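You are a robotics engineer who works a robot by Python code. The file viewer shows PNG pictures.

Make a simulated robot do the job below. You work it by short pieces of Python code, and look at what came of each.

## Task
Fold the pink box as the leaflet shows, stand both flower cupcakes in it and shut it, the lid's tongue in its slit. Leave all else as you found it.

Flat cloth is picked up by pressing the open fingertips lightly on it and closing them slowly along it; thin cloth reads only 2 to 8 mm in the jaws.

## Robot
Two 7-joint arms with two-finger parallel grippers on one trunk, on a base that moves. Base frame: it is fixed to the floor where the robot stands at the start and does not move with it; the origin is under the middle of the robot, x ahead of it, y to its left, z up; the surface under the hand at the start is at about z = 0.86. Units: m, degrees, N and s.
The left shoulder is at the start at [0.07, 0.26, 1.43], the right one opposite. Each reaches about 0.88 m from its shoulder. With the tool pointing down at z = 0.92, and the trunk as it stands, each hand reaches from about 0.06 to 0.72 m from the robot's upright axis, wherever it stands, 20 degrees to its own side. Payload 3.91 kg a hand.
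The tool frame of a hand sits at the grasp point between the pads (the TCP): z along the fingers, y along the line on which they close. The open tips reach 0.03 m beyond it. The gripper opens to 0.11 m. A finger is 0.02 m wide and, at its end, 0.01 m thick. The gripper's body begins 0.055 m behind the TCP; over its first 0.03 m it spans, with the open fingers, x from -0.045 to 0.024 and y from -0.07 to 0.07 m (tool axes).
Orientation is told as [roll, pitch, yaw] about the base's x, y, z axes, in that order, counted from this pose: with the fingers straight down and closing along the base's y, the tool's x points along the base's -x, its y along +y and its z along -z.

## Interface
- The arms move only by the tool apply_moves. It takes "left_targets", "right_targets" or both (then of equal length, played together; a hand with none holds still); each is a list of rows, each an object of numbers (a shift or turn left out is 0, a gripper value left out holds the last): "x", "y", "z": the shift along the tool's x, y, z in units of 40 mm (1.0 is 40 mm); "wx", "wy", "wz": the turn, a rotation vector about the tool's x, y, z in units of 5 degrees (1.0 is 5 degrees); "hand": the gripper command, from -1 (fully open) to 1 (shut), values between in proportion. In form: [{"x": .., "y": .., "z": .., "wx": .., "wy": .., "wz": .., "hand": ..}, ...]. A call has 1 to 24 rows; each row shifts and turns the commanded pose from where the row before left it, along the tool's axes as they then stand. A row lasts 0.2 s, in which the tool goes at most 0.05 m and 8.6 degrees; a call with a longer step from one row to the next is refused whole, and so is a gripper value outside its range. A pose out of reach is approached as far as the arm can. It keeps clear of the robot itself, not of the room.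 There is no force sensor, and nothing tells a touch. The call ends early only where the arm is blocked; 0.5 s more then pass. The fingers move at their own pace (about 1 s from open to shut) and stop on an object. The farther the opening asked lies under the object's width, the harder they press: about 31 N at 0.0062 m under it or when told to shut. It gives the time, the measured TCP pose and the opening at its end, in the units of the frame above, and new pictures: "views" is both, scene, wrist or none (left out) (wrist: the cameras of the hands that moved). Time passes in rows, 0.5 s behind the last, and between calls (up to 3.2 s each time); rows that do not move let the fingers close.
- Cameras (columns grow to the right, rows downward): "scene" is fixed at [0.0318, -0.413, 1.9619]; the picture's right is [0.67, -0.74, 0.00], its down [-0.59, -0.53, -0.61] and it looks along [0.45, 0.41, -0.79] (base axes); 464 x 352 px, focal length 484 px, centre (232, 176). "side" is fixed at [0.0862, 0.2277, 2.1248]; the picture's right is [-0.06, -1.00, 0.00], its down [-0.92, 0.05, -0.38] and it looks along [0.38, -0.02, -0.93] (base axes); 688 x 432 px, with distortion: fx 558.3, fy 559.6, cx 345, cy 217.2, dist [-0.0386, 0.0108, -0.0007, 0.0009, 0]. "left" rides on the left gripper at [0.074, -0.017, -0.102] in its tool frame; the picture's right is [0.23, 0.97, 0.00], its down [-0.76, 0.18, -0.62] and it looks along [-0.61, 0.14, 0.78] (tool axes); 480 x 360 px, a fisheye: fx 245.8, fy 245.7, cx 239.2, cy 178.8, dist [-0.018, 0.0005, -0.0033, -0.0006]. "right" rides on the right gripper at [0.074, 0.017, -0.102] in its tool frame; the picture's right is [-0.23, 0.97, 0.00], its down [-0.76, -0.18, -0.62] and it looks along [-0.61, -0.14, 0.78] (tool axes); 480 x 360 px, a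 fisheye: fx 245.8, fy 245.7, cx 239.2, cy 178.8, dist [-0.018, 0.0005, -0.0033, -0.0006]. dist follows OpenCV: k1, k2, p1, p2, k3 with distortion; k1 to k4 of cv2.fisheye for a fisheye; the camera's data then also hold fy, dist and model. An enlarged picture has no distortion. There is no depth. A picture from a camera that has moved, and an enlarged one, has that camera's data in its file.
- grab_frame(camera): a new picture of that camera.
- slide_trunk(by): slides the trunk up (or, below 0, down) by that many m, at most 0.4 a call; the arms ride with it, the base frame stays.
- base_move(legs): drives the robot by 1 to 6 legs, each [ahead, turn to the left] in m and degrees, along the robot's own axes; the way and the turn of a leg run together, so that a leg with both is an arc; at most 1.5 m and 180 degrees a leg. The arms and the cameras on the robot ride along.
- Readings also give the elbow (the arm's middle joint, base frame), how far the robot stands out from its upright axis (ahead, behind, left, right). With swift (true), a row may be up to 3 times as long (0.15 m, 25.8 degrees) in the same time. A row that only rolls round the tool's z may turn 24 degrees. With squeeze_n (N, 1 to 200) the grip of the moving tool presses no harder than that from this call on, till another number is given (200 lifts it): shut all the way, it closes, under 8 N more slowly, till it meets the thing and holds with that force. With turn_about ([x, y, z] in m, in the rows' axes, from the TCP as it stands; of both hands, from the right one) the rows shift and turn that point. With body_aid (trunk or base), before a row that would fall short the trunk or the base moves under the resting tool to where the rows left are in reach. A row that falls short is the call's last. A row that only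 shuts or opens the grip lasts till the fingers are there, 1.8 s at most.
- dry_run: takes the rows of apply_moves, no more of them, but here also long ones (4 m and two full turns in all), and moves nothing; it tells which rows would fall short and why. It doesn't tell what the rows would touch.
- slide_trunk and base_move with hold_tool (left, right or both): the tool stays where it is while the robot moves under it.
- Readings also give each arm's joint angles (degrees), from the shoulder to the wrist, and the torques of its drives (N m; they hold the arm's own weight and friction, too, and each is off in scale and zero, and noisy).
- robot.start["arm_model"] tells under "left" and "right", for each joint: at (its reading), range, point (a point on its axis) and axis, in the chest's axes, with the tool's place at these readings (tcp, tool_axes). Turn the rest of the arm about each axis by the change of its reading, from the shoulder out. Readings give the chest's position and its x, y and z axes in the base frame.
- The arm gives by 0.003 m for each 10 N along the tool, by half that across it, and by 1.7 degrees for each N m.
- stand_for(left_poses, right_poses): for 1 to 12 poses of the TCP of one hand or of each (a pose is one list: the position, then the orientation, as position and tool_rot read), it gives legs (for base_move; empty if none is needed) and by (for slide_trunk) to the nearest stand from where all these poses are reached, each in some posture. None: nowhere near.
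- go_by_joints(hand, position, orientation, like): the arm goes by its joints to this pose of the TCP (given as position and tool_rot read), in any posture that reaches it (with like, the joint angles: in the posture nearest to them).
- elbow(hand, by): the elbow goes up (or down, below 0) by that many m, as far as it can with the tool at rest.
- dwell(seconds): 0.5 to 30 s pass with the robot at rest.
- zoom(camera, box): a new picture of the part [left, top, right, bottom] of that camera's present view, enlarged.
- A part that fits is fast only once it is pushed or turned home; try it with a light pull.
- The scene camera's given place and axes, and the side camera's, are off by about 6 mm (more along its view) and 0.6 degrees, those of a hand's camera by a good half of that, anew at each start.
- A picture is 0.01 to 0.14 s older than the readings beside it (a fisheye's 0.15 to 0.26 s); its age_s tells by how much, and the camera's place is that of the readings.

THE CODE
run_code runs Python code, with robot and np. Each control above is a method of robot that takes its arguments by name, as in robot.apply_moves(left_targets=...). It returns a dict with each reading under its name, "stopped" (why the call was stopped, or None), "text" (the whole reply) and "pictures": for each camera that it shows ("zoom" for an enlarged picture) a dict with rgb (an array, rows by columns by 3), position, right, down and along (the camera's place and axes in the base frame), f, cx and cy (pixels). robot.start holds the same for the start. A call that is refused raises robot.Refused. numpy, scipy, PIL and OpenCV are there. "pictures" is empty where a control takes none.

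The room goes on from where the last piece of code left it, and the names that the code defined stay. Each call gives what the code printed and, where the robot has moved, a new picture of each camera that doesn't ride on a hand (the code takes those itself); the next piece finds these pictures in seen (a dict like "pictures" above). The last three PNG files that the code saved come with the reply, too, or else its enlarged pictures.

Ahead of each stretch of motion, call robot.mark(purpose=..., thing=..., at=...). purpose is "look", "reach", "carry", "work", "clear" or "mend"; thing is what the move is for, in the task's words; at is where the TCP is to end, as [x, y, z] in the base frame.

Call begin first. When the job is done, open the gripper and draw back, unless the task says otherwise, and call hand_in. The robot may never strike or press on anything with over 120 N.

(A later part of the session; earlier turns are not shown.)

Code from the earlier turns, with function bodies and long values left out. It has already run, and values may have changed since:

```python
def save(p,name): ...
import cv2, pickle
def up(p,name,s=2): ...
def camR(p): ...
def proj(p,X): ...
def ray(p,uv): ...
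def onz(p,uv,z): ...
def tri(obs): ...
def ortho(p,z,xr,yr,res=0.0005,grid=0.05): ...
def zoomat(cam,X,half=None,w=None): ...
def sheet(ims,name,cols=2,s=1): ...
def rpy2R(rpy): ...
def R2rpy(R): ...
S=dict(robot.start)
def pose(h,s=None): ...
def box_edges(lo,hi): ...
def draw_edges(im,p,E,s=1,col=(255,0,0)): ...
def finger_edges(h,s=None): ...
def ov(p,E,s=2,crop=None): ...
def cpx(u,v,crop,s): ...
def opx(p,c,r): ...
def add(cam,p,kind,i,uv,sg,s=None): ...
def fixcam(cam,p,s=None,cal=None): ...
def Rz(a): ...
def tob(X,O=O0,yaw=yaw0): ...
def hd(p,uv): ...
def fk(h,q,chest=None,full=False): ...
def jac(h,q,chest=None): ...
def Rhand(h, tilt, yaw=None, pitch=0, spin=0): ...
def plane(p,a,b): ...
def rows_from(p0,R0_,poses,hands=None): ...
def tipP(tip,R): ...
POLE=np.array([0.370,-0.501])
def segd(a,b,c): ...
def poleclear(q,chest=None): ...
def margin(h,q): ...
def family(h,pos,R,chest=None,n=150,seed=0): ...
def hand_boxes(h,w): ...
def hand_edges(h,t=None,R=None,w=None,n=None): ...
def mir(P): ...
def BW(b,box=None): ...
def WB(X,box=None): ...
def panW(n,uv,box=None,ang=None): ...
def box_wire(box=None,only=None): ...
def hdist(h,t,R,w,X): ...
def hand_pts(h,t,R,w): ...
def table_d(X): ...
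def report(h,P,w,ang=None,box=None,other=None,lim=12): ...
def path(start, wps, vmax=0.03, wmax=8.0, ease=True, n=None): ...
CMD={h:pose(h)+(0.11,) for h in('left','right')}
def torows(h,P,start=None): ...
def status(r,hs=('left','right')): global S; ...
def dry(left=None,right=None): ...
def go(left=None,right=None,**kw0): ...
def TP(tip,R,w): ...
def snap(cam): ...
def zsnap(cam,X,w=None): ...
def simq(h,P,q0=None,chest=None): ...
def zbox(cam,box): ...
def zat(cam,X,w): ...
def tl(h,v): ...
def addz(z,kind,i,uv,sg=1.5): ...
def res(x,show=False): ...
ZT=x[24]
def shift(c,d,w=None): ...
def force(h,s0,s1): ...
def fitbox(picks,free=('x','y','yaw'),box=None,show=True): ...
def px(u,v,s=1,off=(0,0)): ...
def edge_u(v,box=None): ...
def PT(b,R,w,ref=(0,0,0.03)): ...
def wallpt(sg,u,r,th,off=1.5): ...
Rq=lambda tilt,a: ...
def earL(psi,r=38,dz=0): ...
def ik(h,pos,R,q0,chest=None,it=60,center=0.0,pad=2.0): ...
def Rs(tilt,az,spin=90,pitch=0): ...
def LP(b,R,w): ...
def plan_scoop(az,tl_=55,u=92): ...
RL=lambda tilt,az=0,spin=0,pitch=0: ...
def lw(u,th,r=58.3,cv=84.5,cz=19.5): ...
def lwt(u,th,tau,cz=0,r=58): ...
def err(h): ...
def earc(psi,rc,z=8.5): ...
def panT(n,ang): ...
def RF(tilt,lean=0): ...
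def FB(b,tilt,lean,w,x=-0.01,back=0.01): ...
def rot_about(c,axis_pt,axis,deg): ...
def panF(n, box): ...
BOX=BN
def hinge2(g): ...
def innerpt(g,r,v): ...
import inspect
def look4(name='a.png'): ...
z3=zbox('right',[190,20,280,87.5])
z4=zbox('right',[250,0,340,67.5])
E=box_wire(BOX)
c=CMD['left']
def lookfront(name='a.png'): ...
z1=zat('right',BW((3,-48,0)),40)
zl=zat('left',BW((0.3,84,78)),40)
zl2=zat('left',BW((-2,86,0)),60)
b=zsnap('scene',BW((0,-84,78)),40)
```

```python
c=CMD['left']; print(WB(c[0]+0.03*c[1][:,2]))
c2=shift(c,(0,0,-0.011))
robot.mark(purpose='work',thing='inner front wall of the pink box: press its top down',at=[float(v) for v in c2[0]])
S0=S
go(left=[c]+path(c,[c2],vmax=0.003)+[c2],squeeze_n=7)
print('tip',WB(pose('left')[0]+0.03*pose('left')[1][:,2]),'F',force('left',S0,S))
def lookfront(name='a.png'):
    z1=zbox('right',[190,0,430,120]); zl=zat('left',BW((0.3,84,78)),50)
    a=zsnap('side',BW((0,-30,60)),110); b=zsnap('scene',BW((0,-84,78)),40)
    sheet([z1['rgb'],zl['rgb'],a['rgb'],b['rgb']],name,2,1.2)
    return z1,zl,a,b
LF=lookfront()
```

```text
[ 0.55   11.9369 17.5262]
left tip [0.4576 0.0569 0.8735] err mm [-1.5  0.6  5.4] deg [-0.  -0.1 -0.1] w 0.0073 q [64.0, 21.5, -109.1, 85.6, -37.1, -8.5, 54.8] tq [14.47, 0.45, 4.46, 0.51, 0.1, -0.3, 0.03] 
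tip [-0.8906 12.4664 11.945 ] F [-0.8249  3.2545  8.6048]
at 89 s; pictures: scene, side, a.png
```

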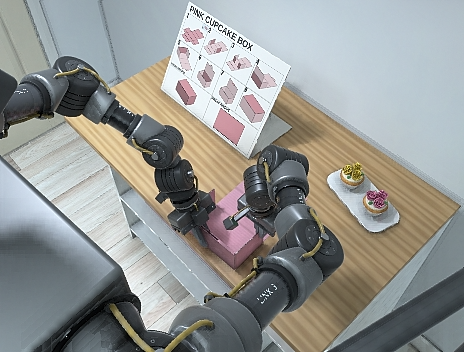

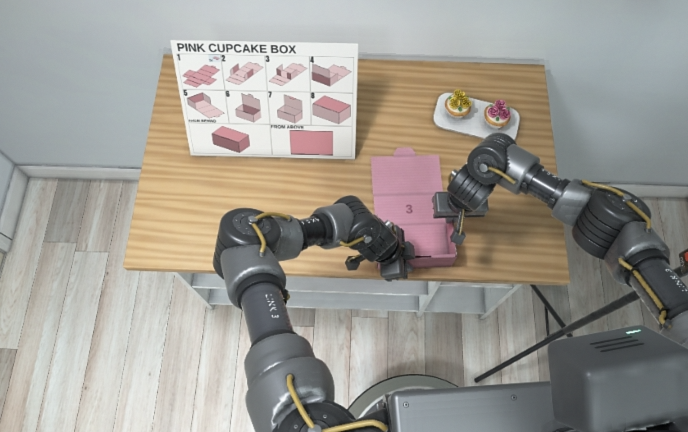

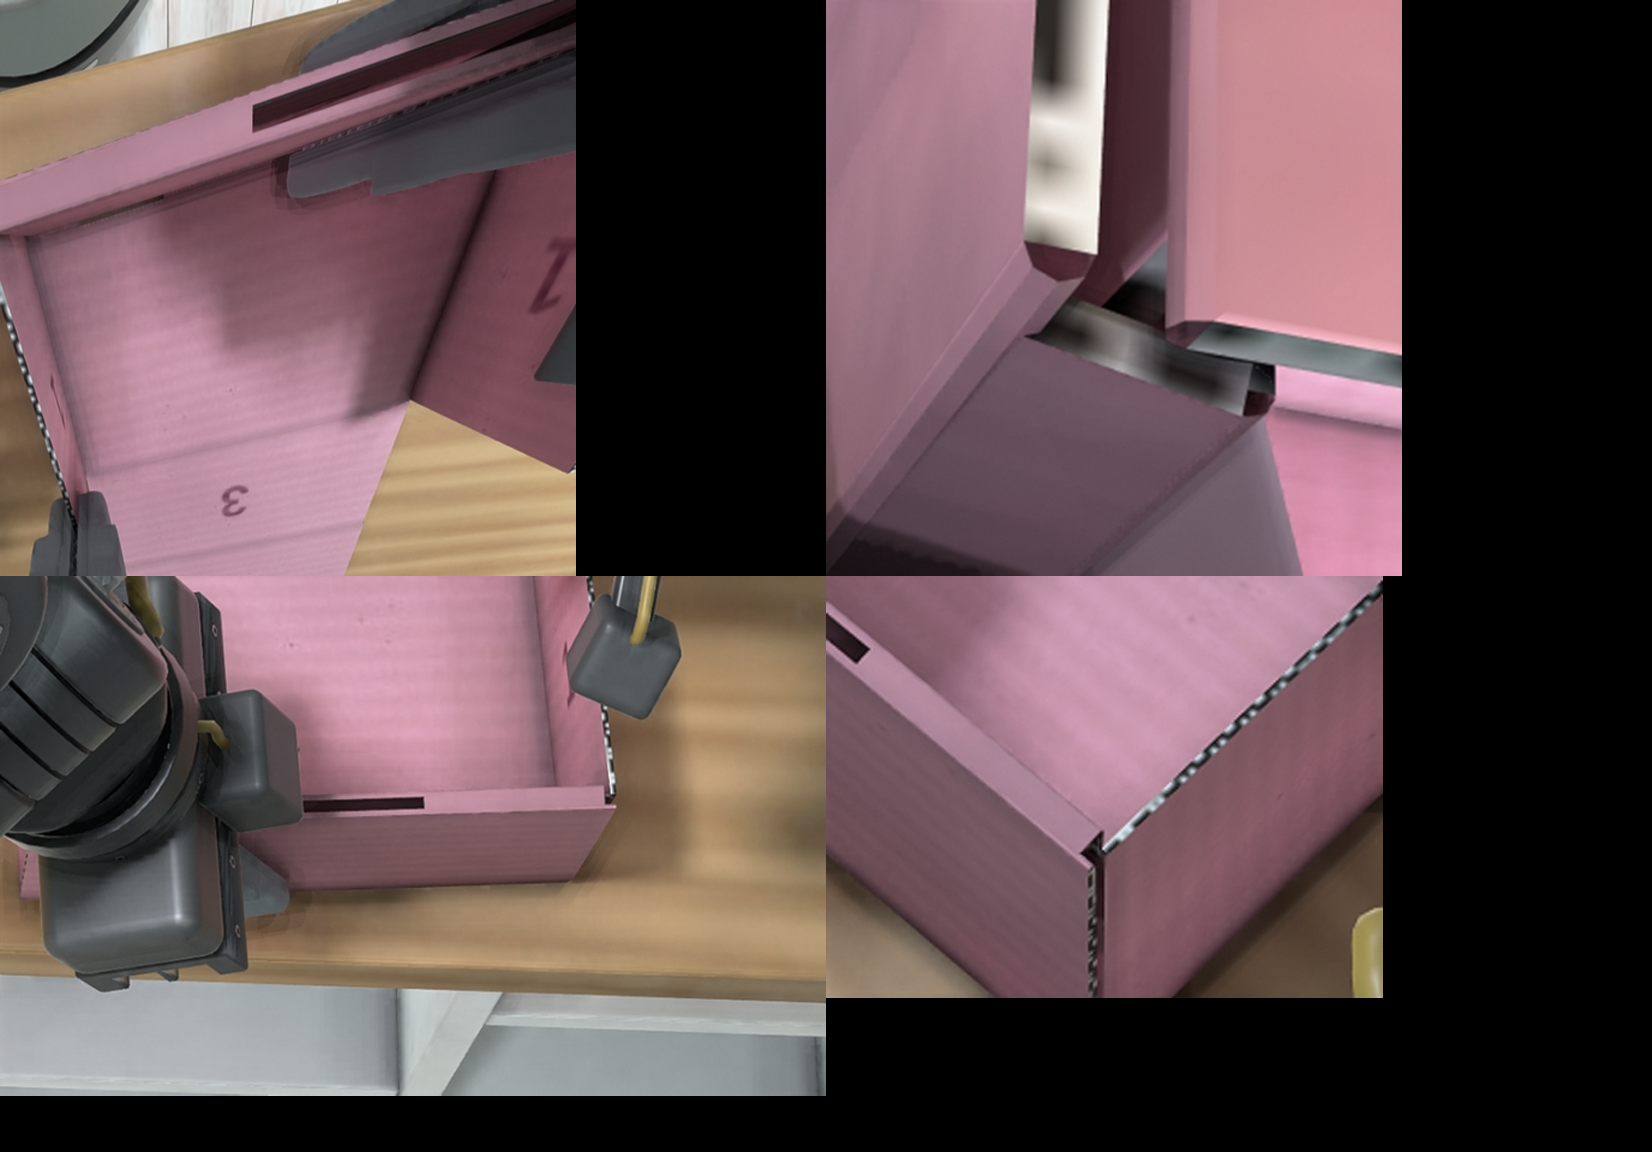

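```python
def onv(p,uv,v):
    d=ray(p,np.array(uv,float)); 
    if isinstance(d,tuple): o,d=d
    else: o=p['position']
    a=WB(np.array(o)); b=WB(np.array(o)+np.array(d)*0.1); s=(v-a[1])/(b[1]-a[1]); return a+s*(b-a)
zl=LF[1]
f=lambda x,y:((x-826)/1.2,y/1.2)
A=onv(zl,f(1028,337),84.2);B=onv(zl,f(1243,415),84.2);print(A,B,np.degrees(np.arctan2(B[2]-A[2],B[0]-A[0])))
A=onv(zl,f(1187,347),85.65);B=onv(zl,f(1400,387),85.65);print(A,B,np.degrees(np.arctan2(B[2]-A[2],B[0]-A[0])))
z1=zbox('right',[235,0,285,40]); z2=zbox('right',[215,0,275,45])
pr=snap('right'); 
sheet([z1['rgb'],z2['rgb'],zl['rgb'],pr['rgb']],'a.png',2,1.5)
```

```text
[-1.5994 84.2    79.6981] [ 3.4092 84.2    80.6677] 10.956189774557377
[ 1.5298 85.65   79.9678] [ 6.443  85.65   80.0213] 0.6233854051051191
at 89 s; pictures: a.png
```

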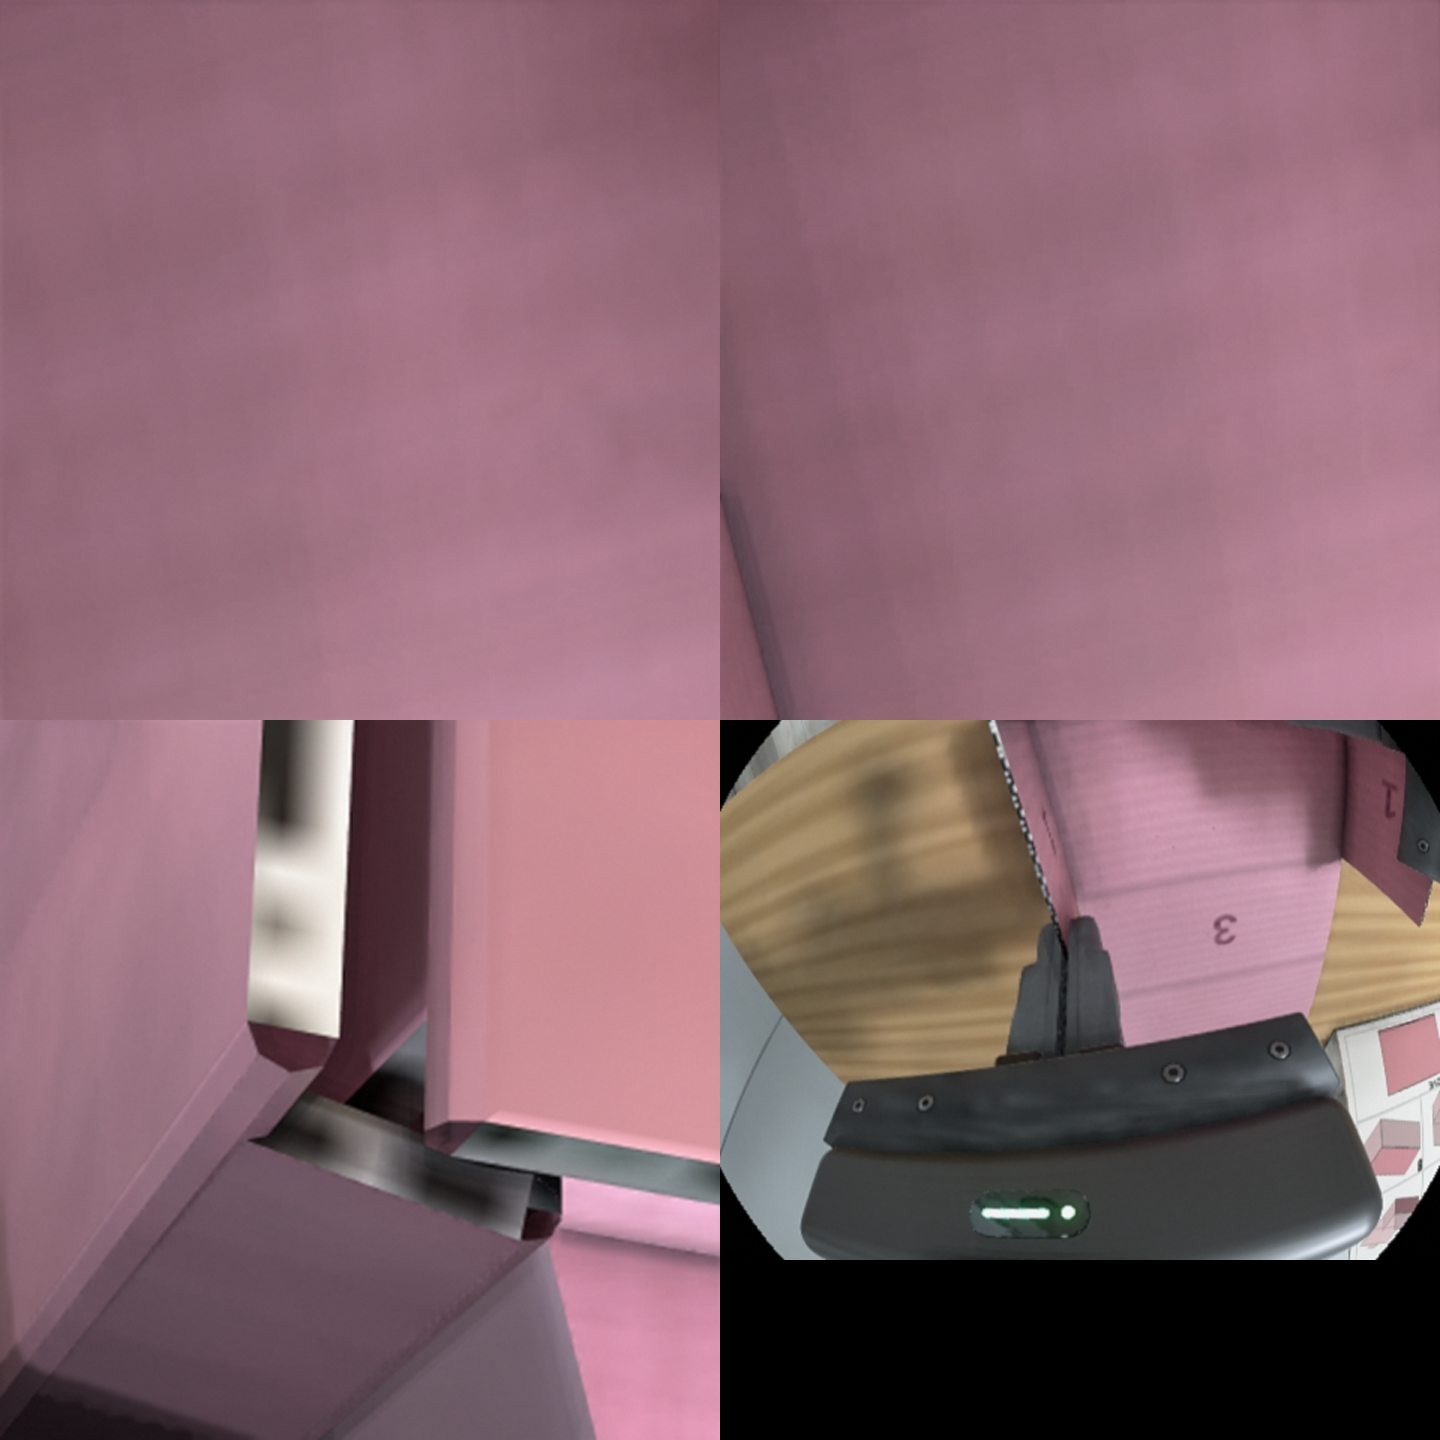

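```python
ims=[]
for bx in ([190,0,430,120],[180,0,340,10],[200,0,330,5]):
    try:
        z=zbox('right',bx); uv=proj(z,BW((3,-48,0))); print(bx,z['f'],uv)
        x,y=int(uv[0]),int(uv[1]); r=int(z['f']*0.16)
        cr=z['rgb'][max(0,y-r//2):y+r//2,max(0,x-r):x+r]
        ims.append(cv2.resize(cr,(1400,int(1400*cr.shape[0]/cr.shape[1])),interpolation=cv2.INTER_CUBIC)); zz=z
    except Exception as e: print(bx,e)
sheet(ims[-2:],'a.png',1)
print(WB(zz['position']))
```

```text
[190, 0, 430, 120] 287.8 [100.4294 171.0845]
[180, 0, 340, 10] 555.7 [224.1554 175.7749]
[200, 0, 330, 5] 692.5 [205.2409 166.9976]
[  8.1296 -66.9325 179.9941]
at 89 s; pictures: a.png
```

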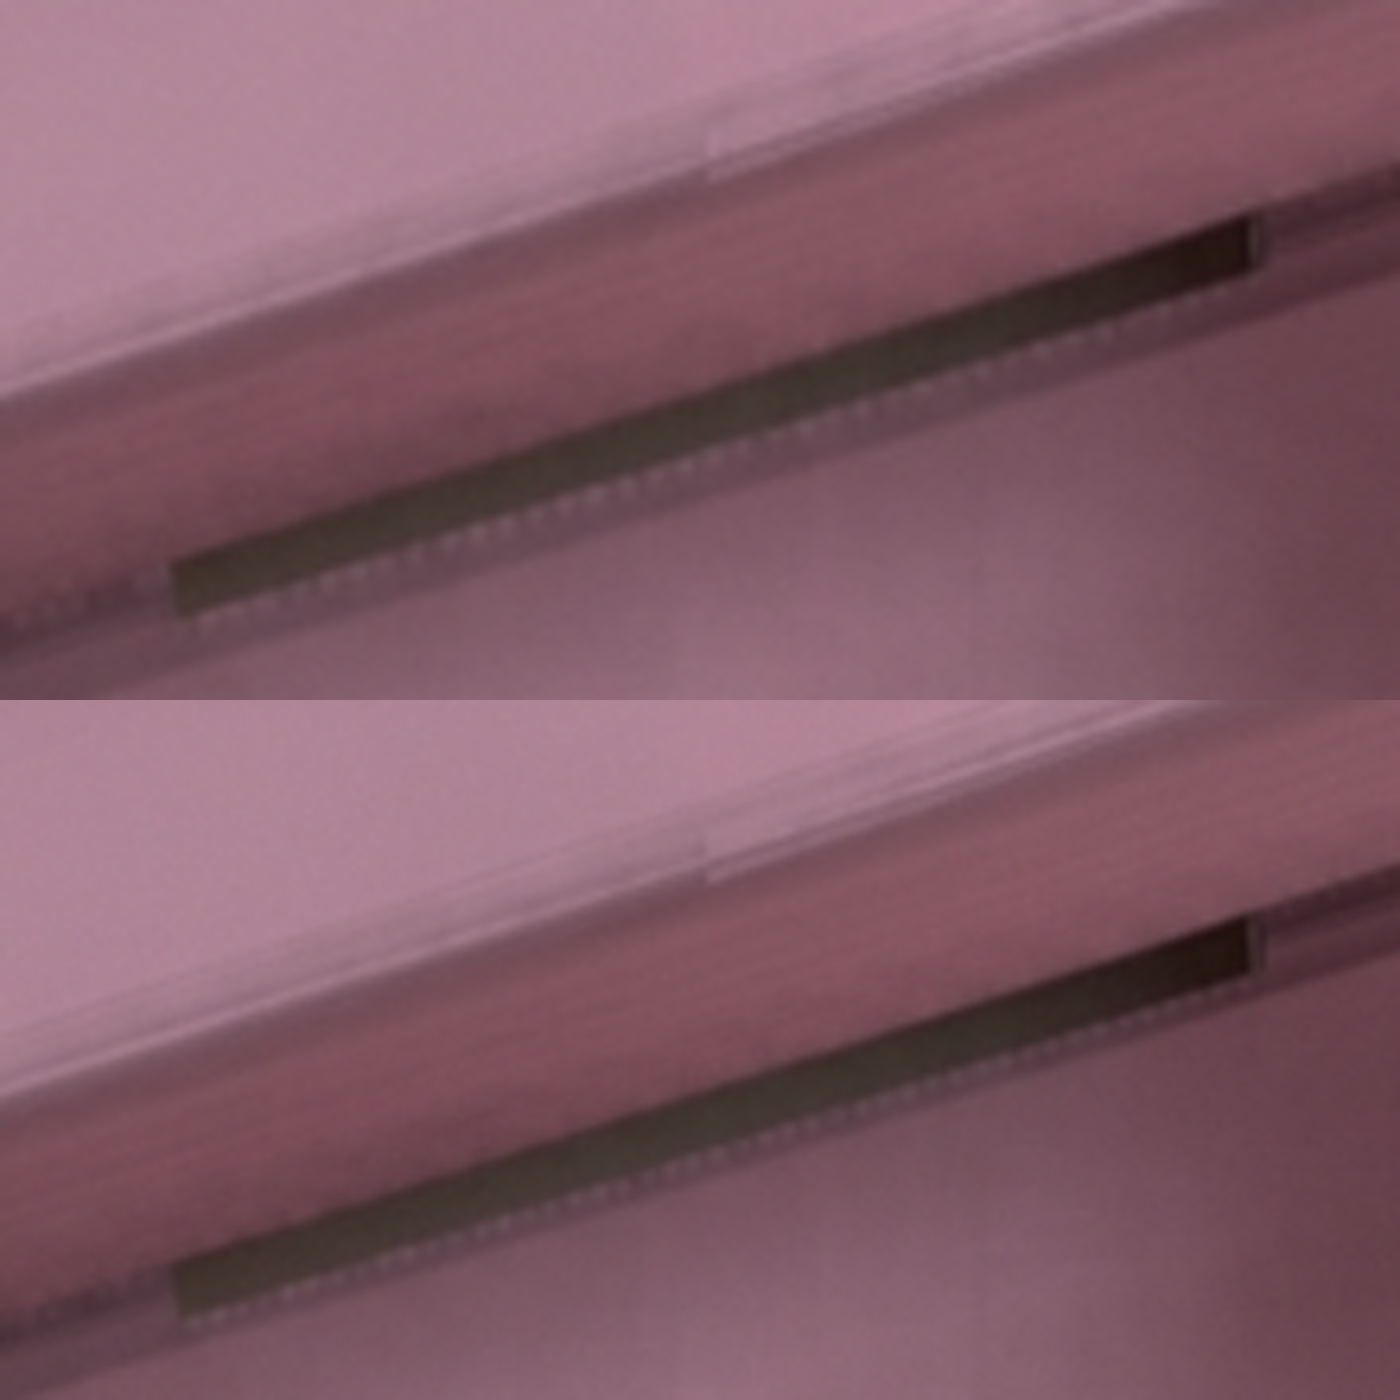

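```python
def stripang():
    zl=zat('left',BW((0.3,84,79)),50); return zl
c=CMD['left']; c2=shift(c,(0.0015,0,-0.005))
robot.mark(purpose='work',thing='inner front wall of the pink box: press its top down',at=[float(v) for v in c2[0]])
go(left=path(c,[c2],vmax=0.002)+[c2])
print('tip',WB(pose('left')[0]+0.03*pose('left')[1][:,2]),'F',force('left',S0,S))
def slotpic():
    z=zbox('right',[180,0,340,10]); uv=proj(z,BW((3,-48,0))); x,y=int(uv[0]),int(uv[1]); r=int(z['f']*0.16)
    cr=z['rgb'][max(0,y-r//2):y+r//2,max(0,x-r):x+r]; return cv2.resize(cr,(720,int(720*cr.shape[0]/cr.shape[1])),interpolation=cv2.INTER_CUBIC)
zl=stripang(); b=zsnap('scene',BW((0,-84,78)),40)
sheet([cv2.resize(zl['rgb'],None,fx=1.5,fy=1.5,interpolation=cv2.INTER_CUBIC),slotpic(),cv2.resize(b['rgb'],None,fx=1.5,fy=1.5,interpolation=cv2.INTER_CUBIC)],'a.png',2)
```

```text
left tip [0.4596 0.0586 0.8717] err mm [-1.   2.   8.7] deg [ 0.5 -0.  -0.2] w 0.0074 q [64.0, 21.1, -109.2, 84.7, -37.6, -8.0, 54.7] tq [14.03, 0.07, 2.93, -0.99, 0.41, -0.97, -0.01] 
tip [ 1.0011 14.1525 10.1354] F [-3.9488  5.0895 15.4315]
at 91 s; pictures: scene, side, a.png
```

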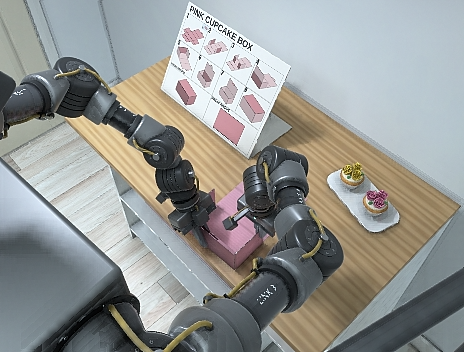

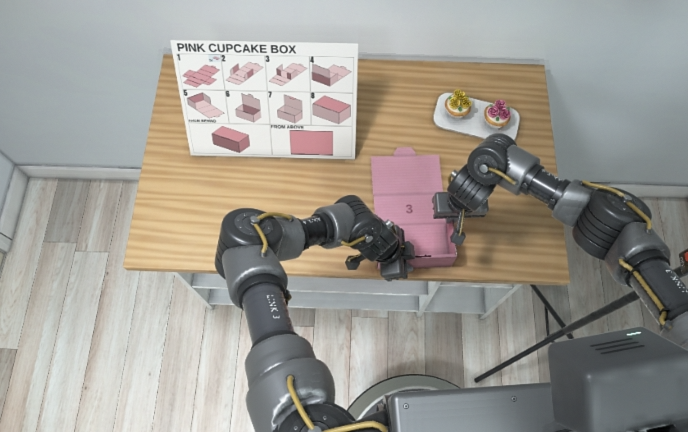

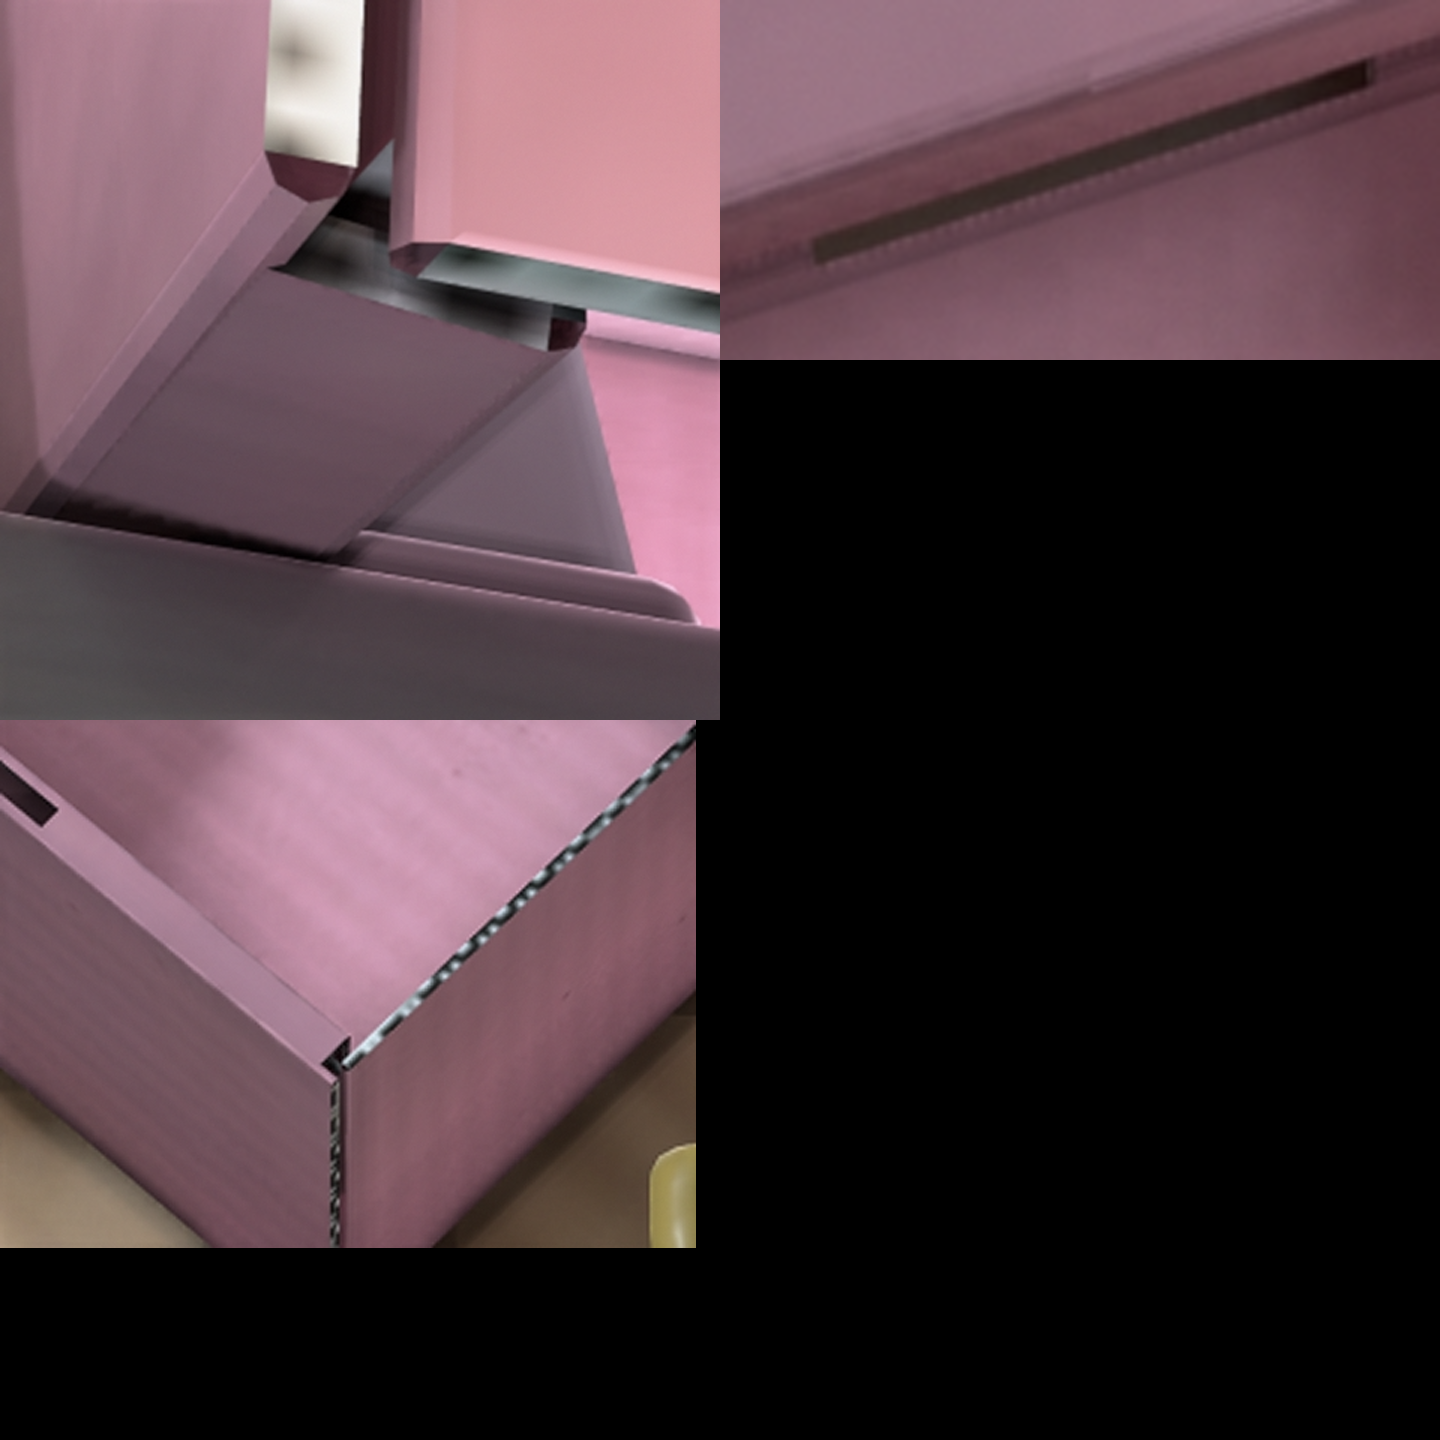

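```python
c=CMD['left']; c2=shift(c,(0.0,-0.0005,-0.004))
robot.mark(purpose='work',thing='inner front wall of the pink box: press its top down',at=[float(v) for v in c2[0]])
go(left=path(c,[c2],vmax=0.002)+[c2])
print('tip',WB(pose('left')[0]+0.03*pose('left')[1][:,2]),'F',force('left',S0,S))
zl=stripang(); b=zsnap('scene',BW((0,-84,78)),40)
sheet([cv2.resize(zl['rgb'],None,fx=1.5,fy=1.5,interpolation=cv2.INTER_CUBIC),slotpic(),cv2.resize(b['rgb'],None,fx=1.5,fy=1.5,interpolation=cv2.INTER_CUBIC)],'a.png',2)
```

```text
left tip [0.4587 0.0578 0.8698] err mm [-1.9  1.6 10.9] deg [ 0.8 -0.  -0.2] w 0.0074 q [64.0, 20.7, -109.2, 84.2, -38.0, -8.0, 54.7] tq [10.89, -0.61, 1.38, -1.9, 0.51, -1.17, 0.08] 
tip [ 0.1238 13.3739  8.2706] F [-5.1223  8.0909 24.8524]
at 92 s; pictures: scene, side, a.png
```

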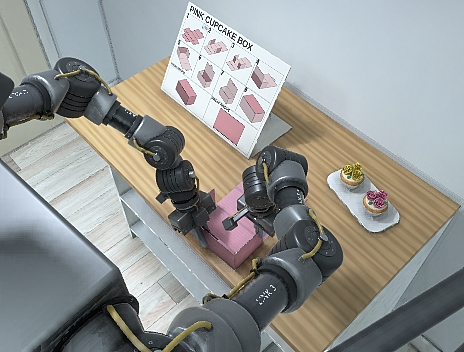

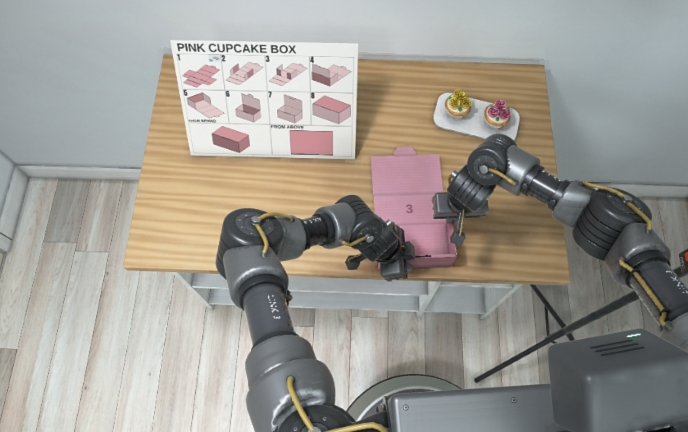

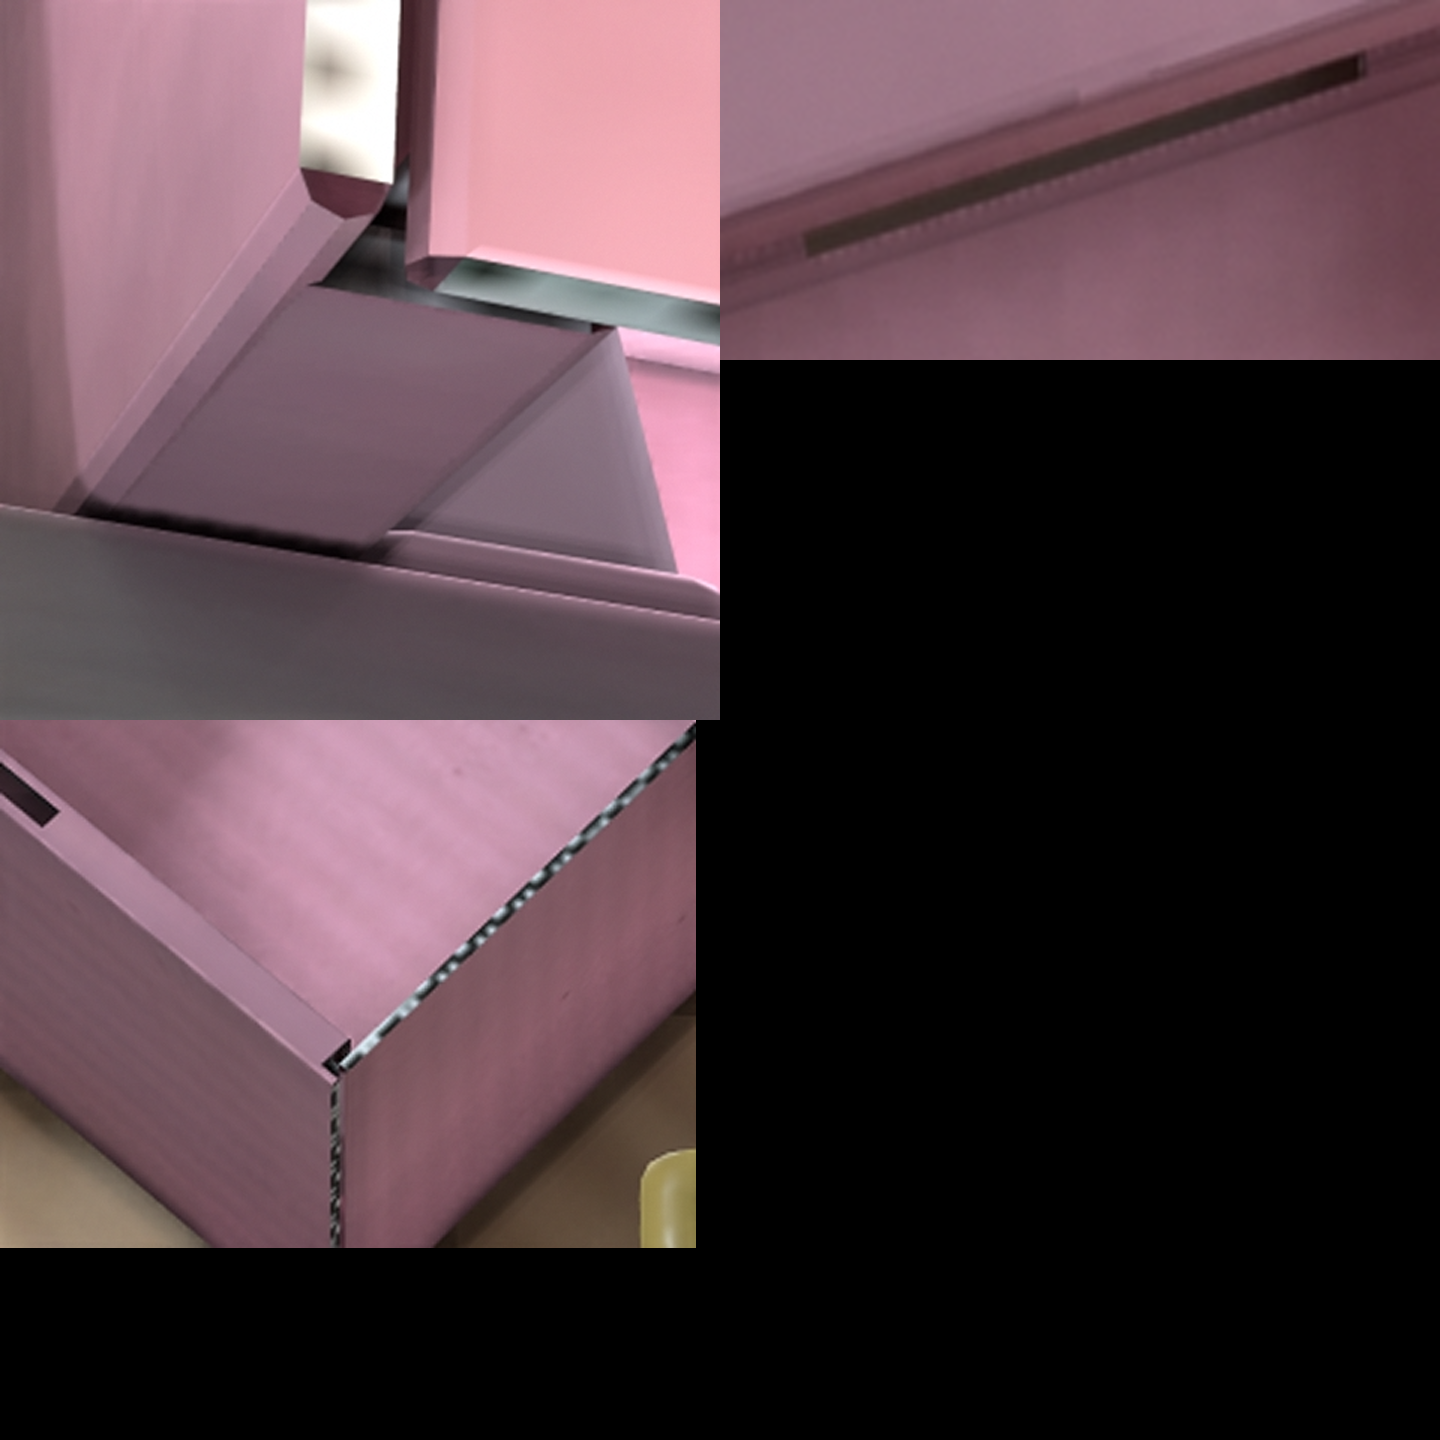

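```python
c=CMD['left']; c1=shift(c,(-0.001,0.0005,0.012),0.012); c2=shift(c,(-0.0015,0.006,0.032),0.024)
robot.mark(purpose='clear',thing='front wall of the pink box',at=[float(v) for v in c2[0]])
go(left=path(c,[c1,c2],vmax=0.012)+[c2],squeeze_n=25)
print('tip',WB(pose('left')[0]+0.03*pose('left')[1][:,2]))
zl=zat('left',BW((0.3,84,79)),40); b=zsnap('scene',BW((0,-84,78)),40); z1=zbox('right',[190,0,430,120])
up=lambda im,s=1.5: cv2.resize(im,None,fx=s,fy=s,interpolation=cv2.INTER_CUBIC)
sheet([up(zl['rgb']),slotpic(),up(b['rgb']),up(z1['rgb'])],'a.png',2)
```

```text
left tip [0.4591 0.0621 0.8909] err mm [ 0.1  0.2 -0.2] deg [ 0.2 -0.  -0.2] w 0.0246 q [66.0, 22.8, -109.0, 88.9, -38.7, -8.8, 56.8] tq [19.16, 0.89, 7.64, 2.81, 0.45, 0.46, -0.02] 
tip [ 0.5108 17.6989 29.3009]
at 93 s; pictures: scene, side, a.png
```

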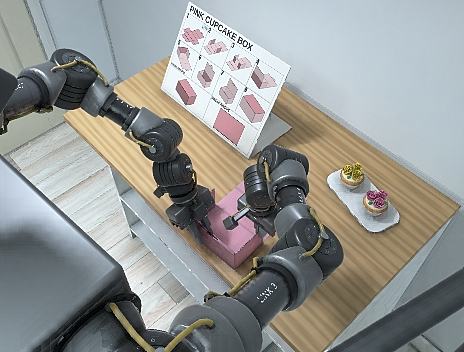

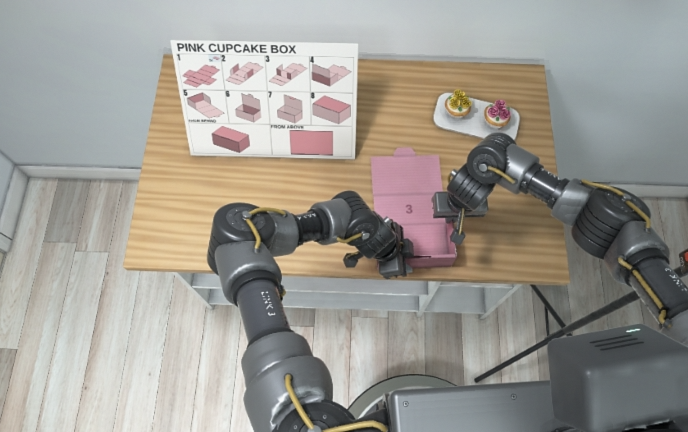

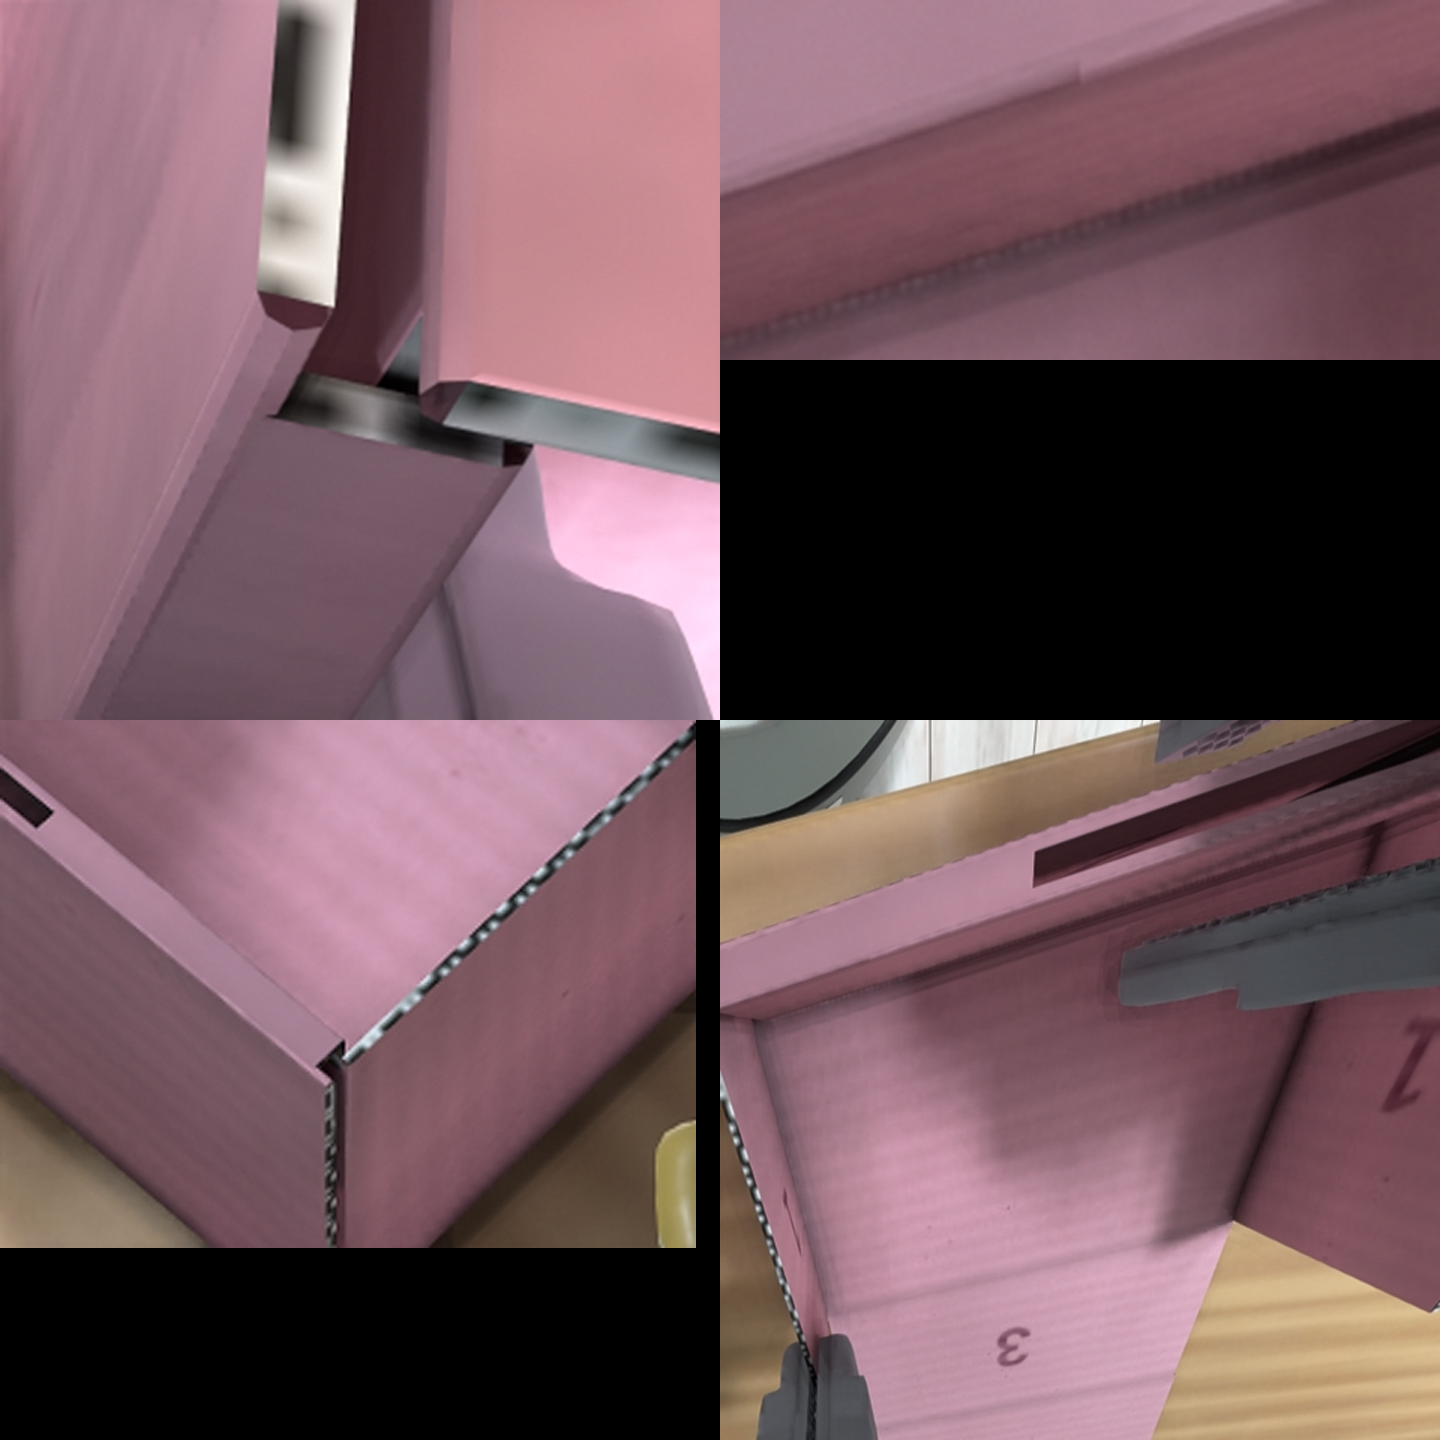

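```python
zA=LF[0]; zB=z1
def crop(p,x0,y0,x1,y1,s=5): return cv2.resize(p['rgb'][y0:y1,x0:x1],None,fx=s,fy=s,interpolation=cv2.INTER_CUBIC)
A=crop(zA,0,140,280,240); B=crop(zB,0,140,280,240)
A2=crop(zA,40,300,320,420); B2=crop(zB,40,300,320,420)
sheet([A,B],'a.png',1); sheet([A2,B2],'b.png',1)
```

```text
at 93 s; pictures: a.png, b.png
```

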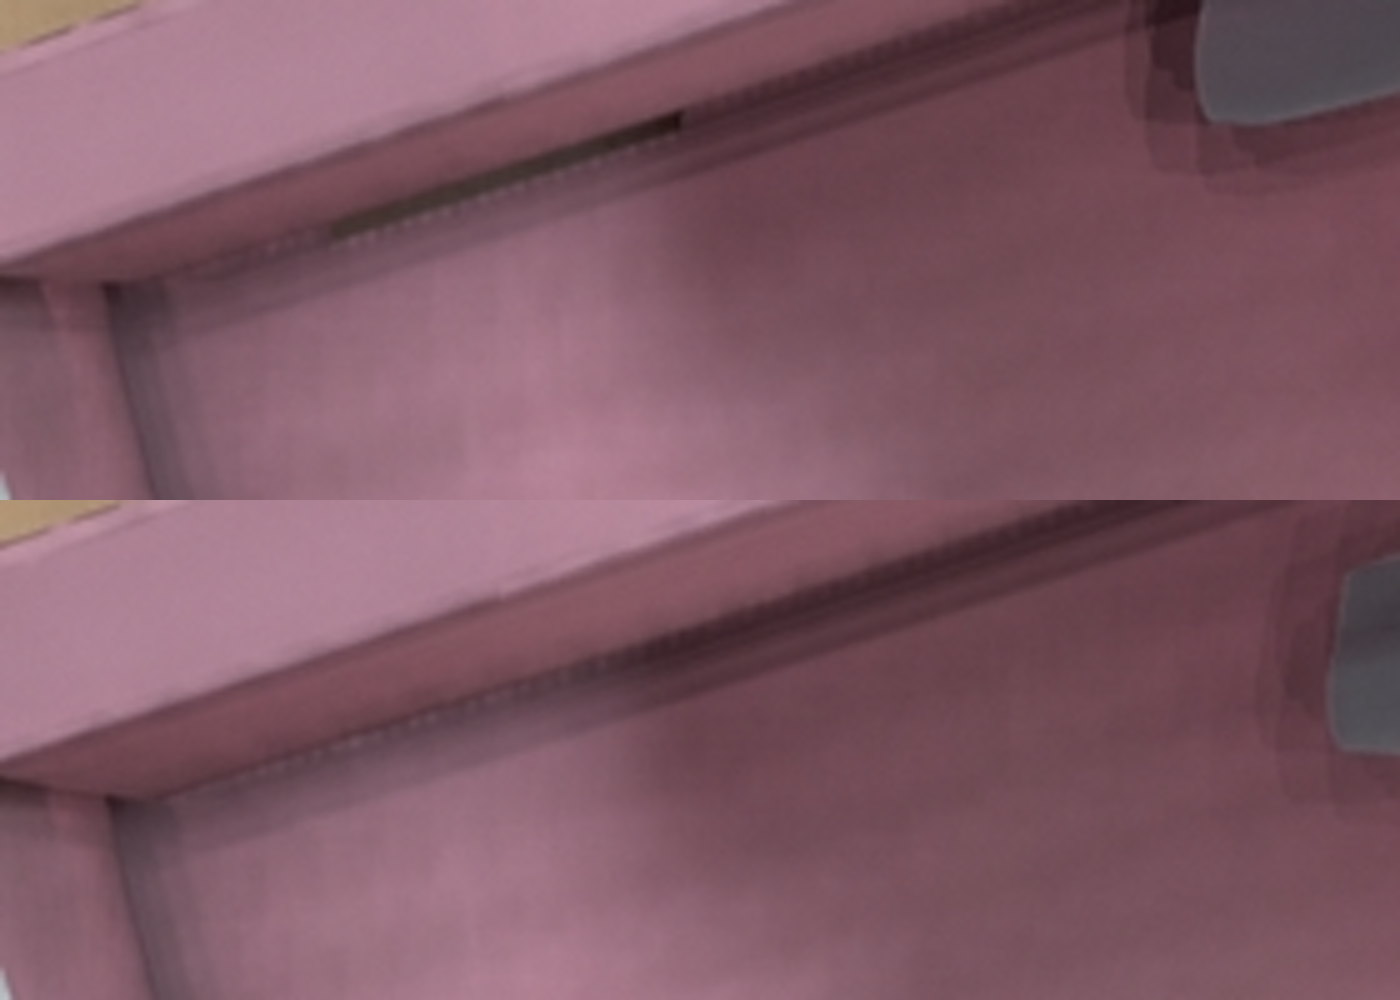

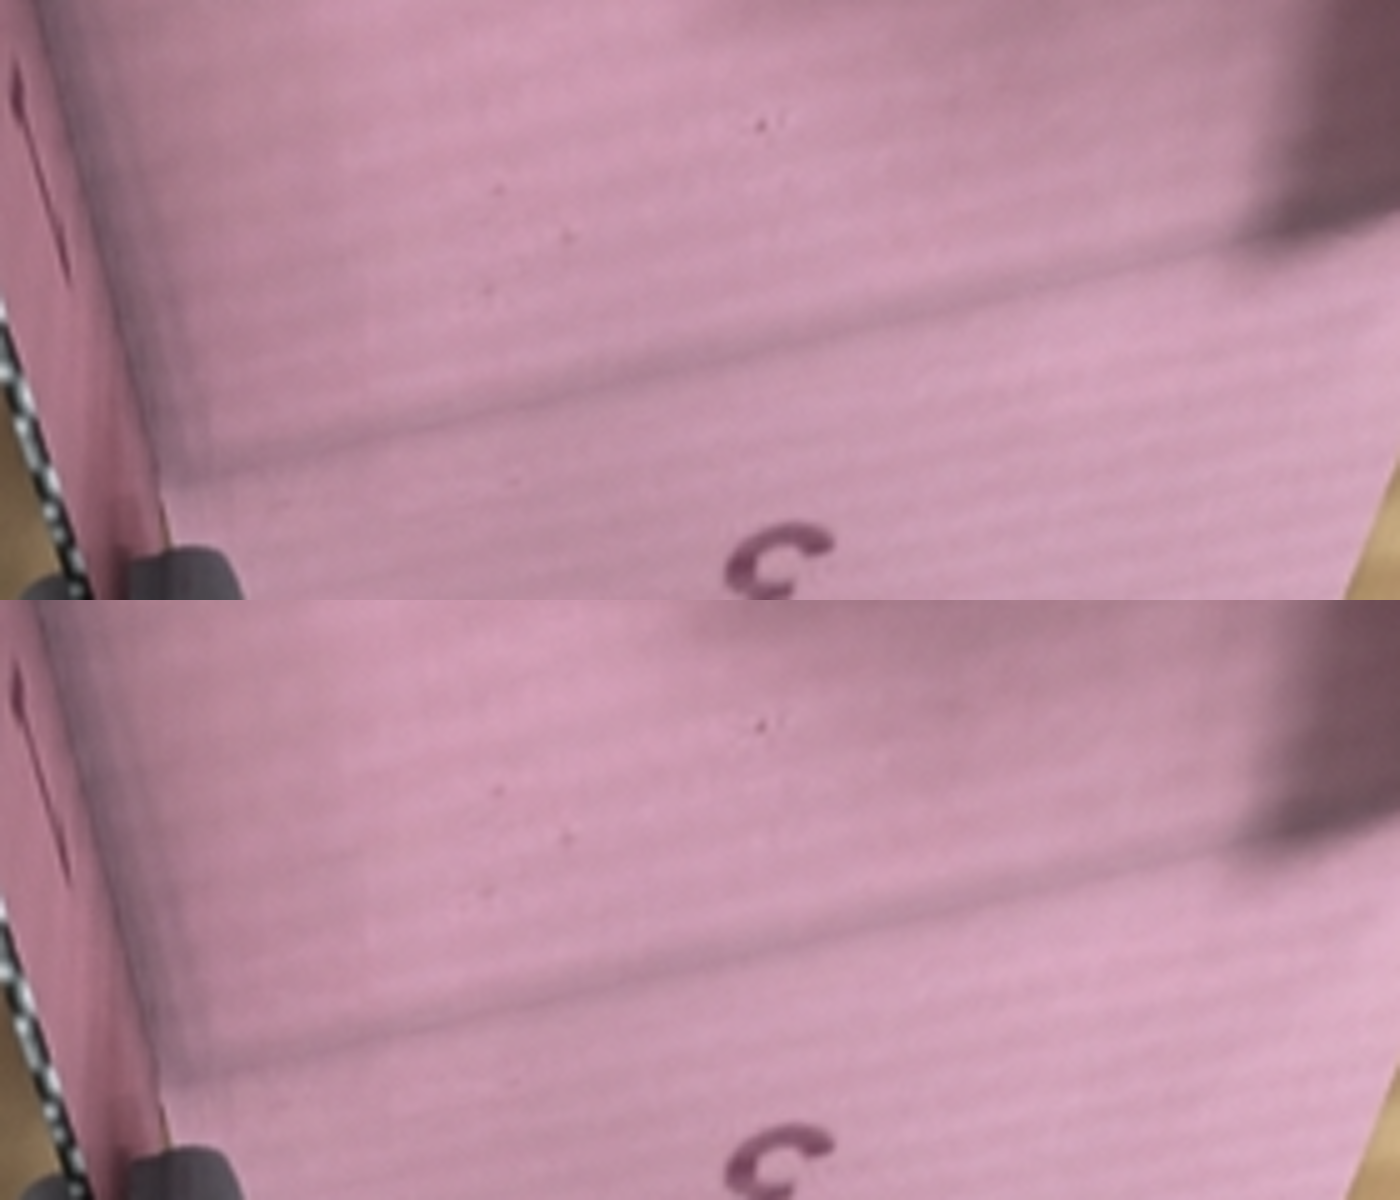

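```python
print(POLE)
a=zsnap('side',np.array([0.853,-0.16,0.89]),110); b=zsnap('scene',np.array([0.853,-0.16,0.89]),90)
sheet([up(a['rgb'],1.6),up(b['rgb'],2)],'a.png',1)
```

```text
[ 0.37  -0.501]
at 93 s; pictures: a.png
```

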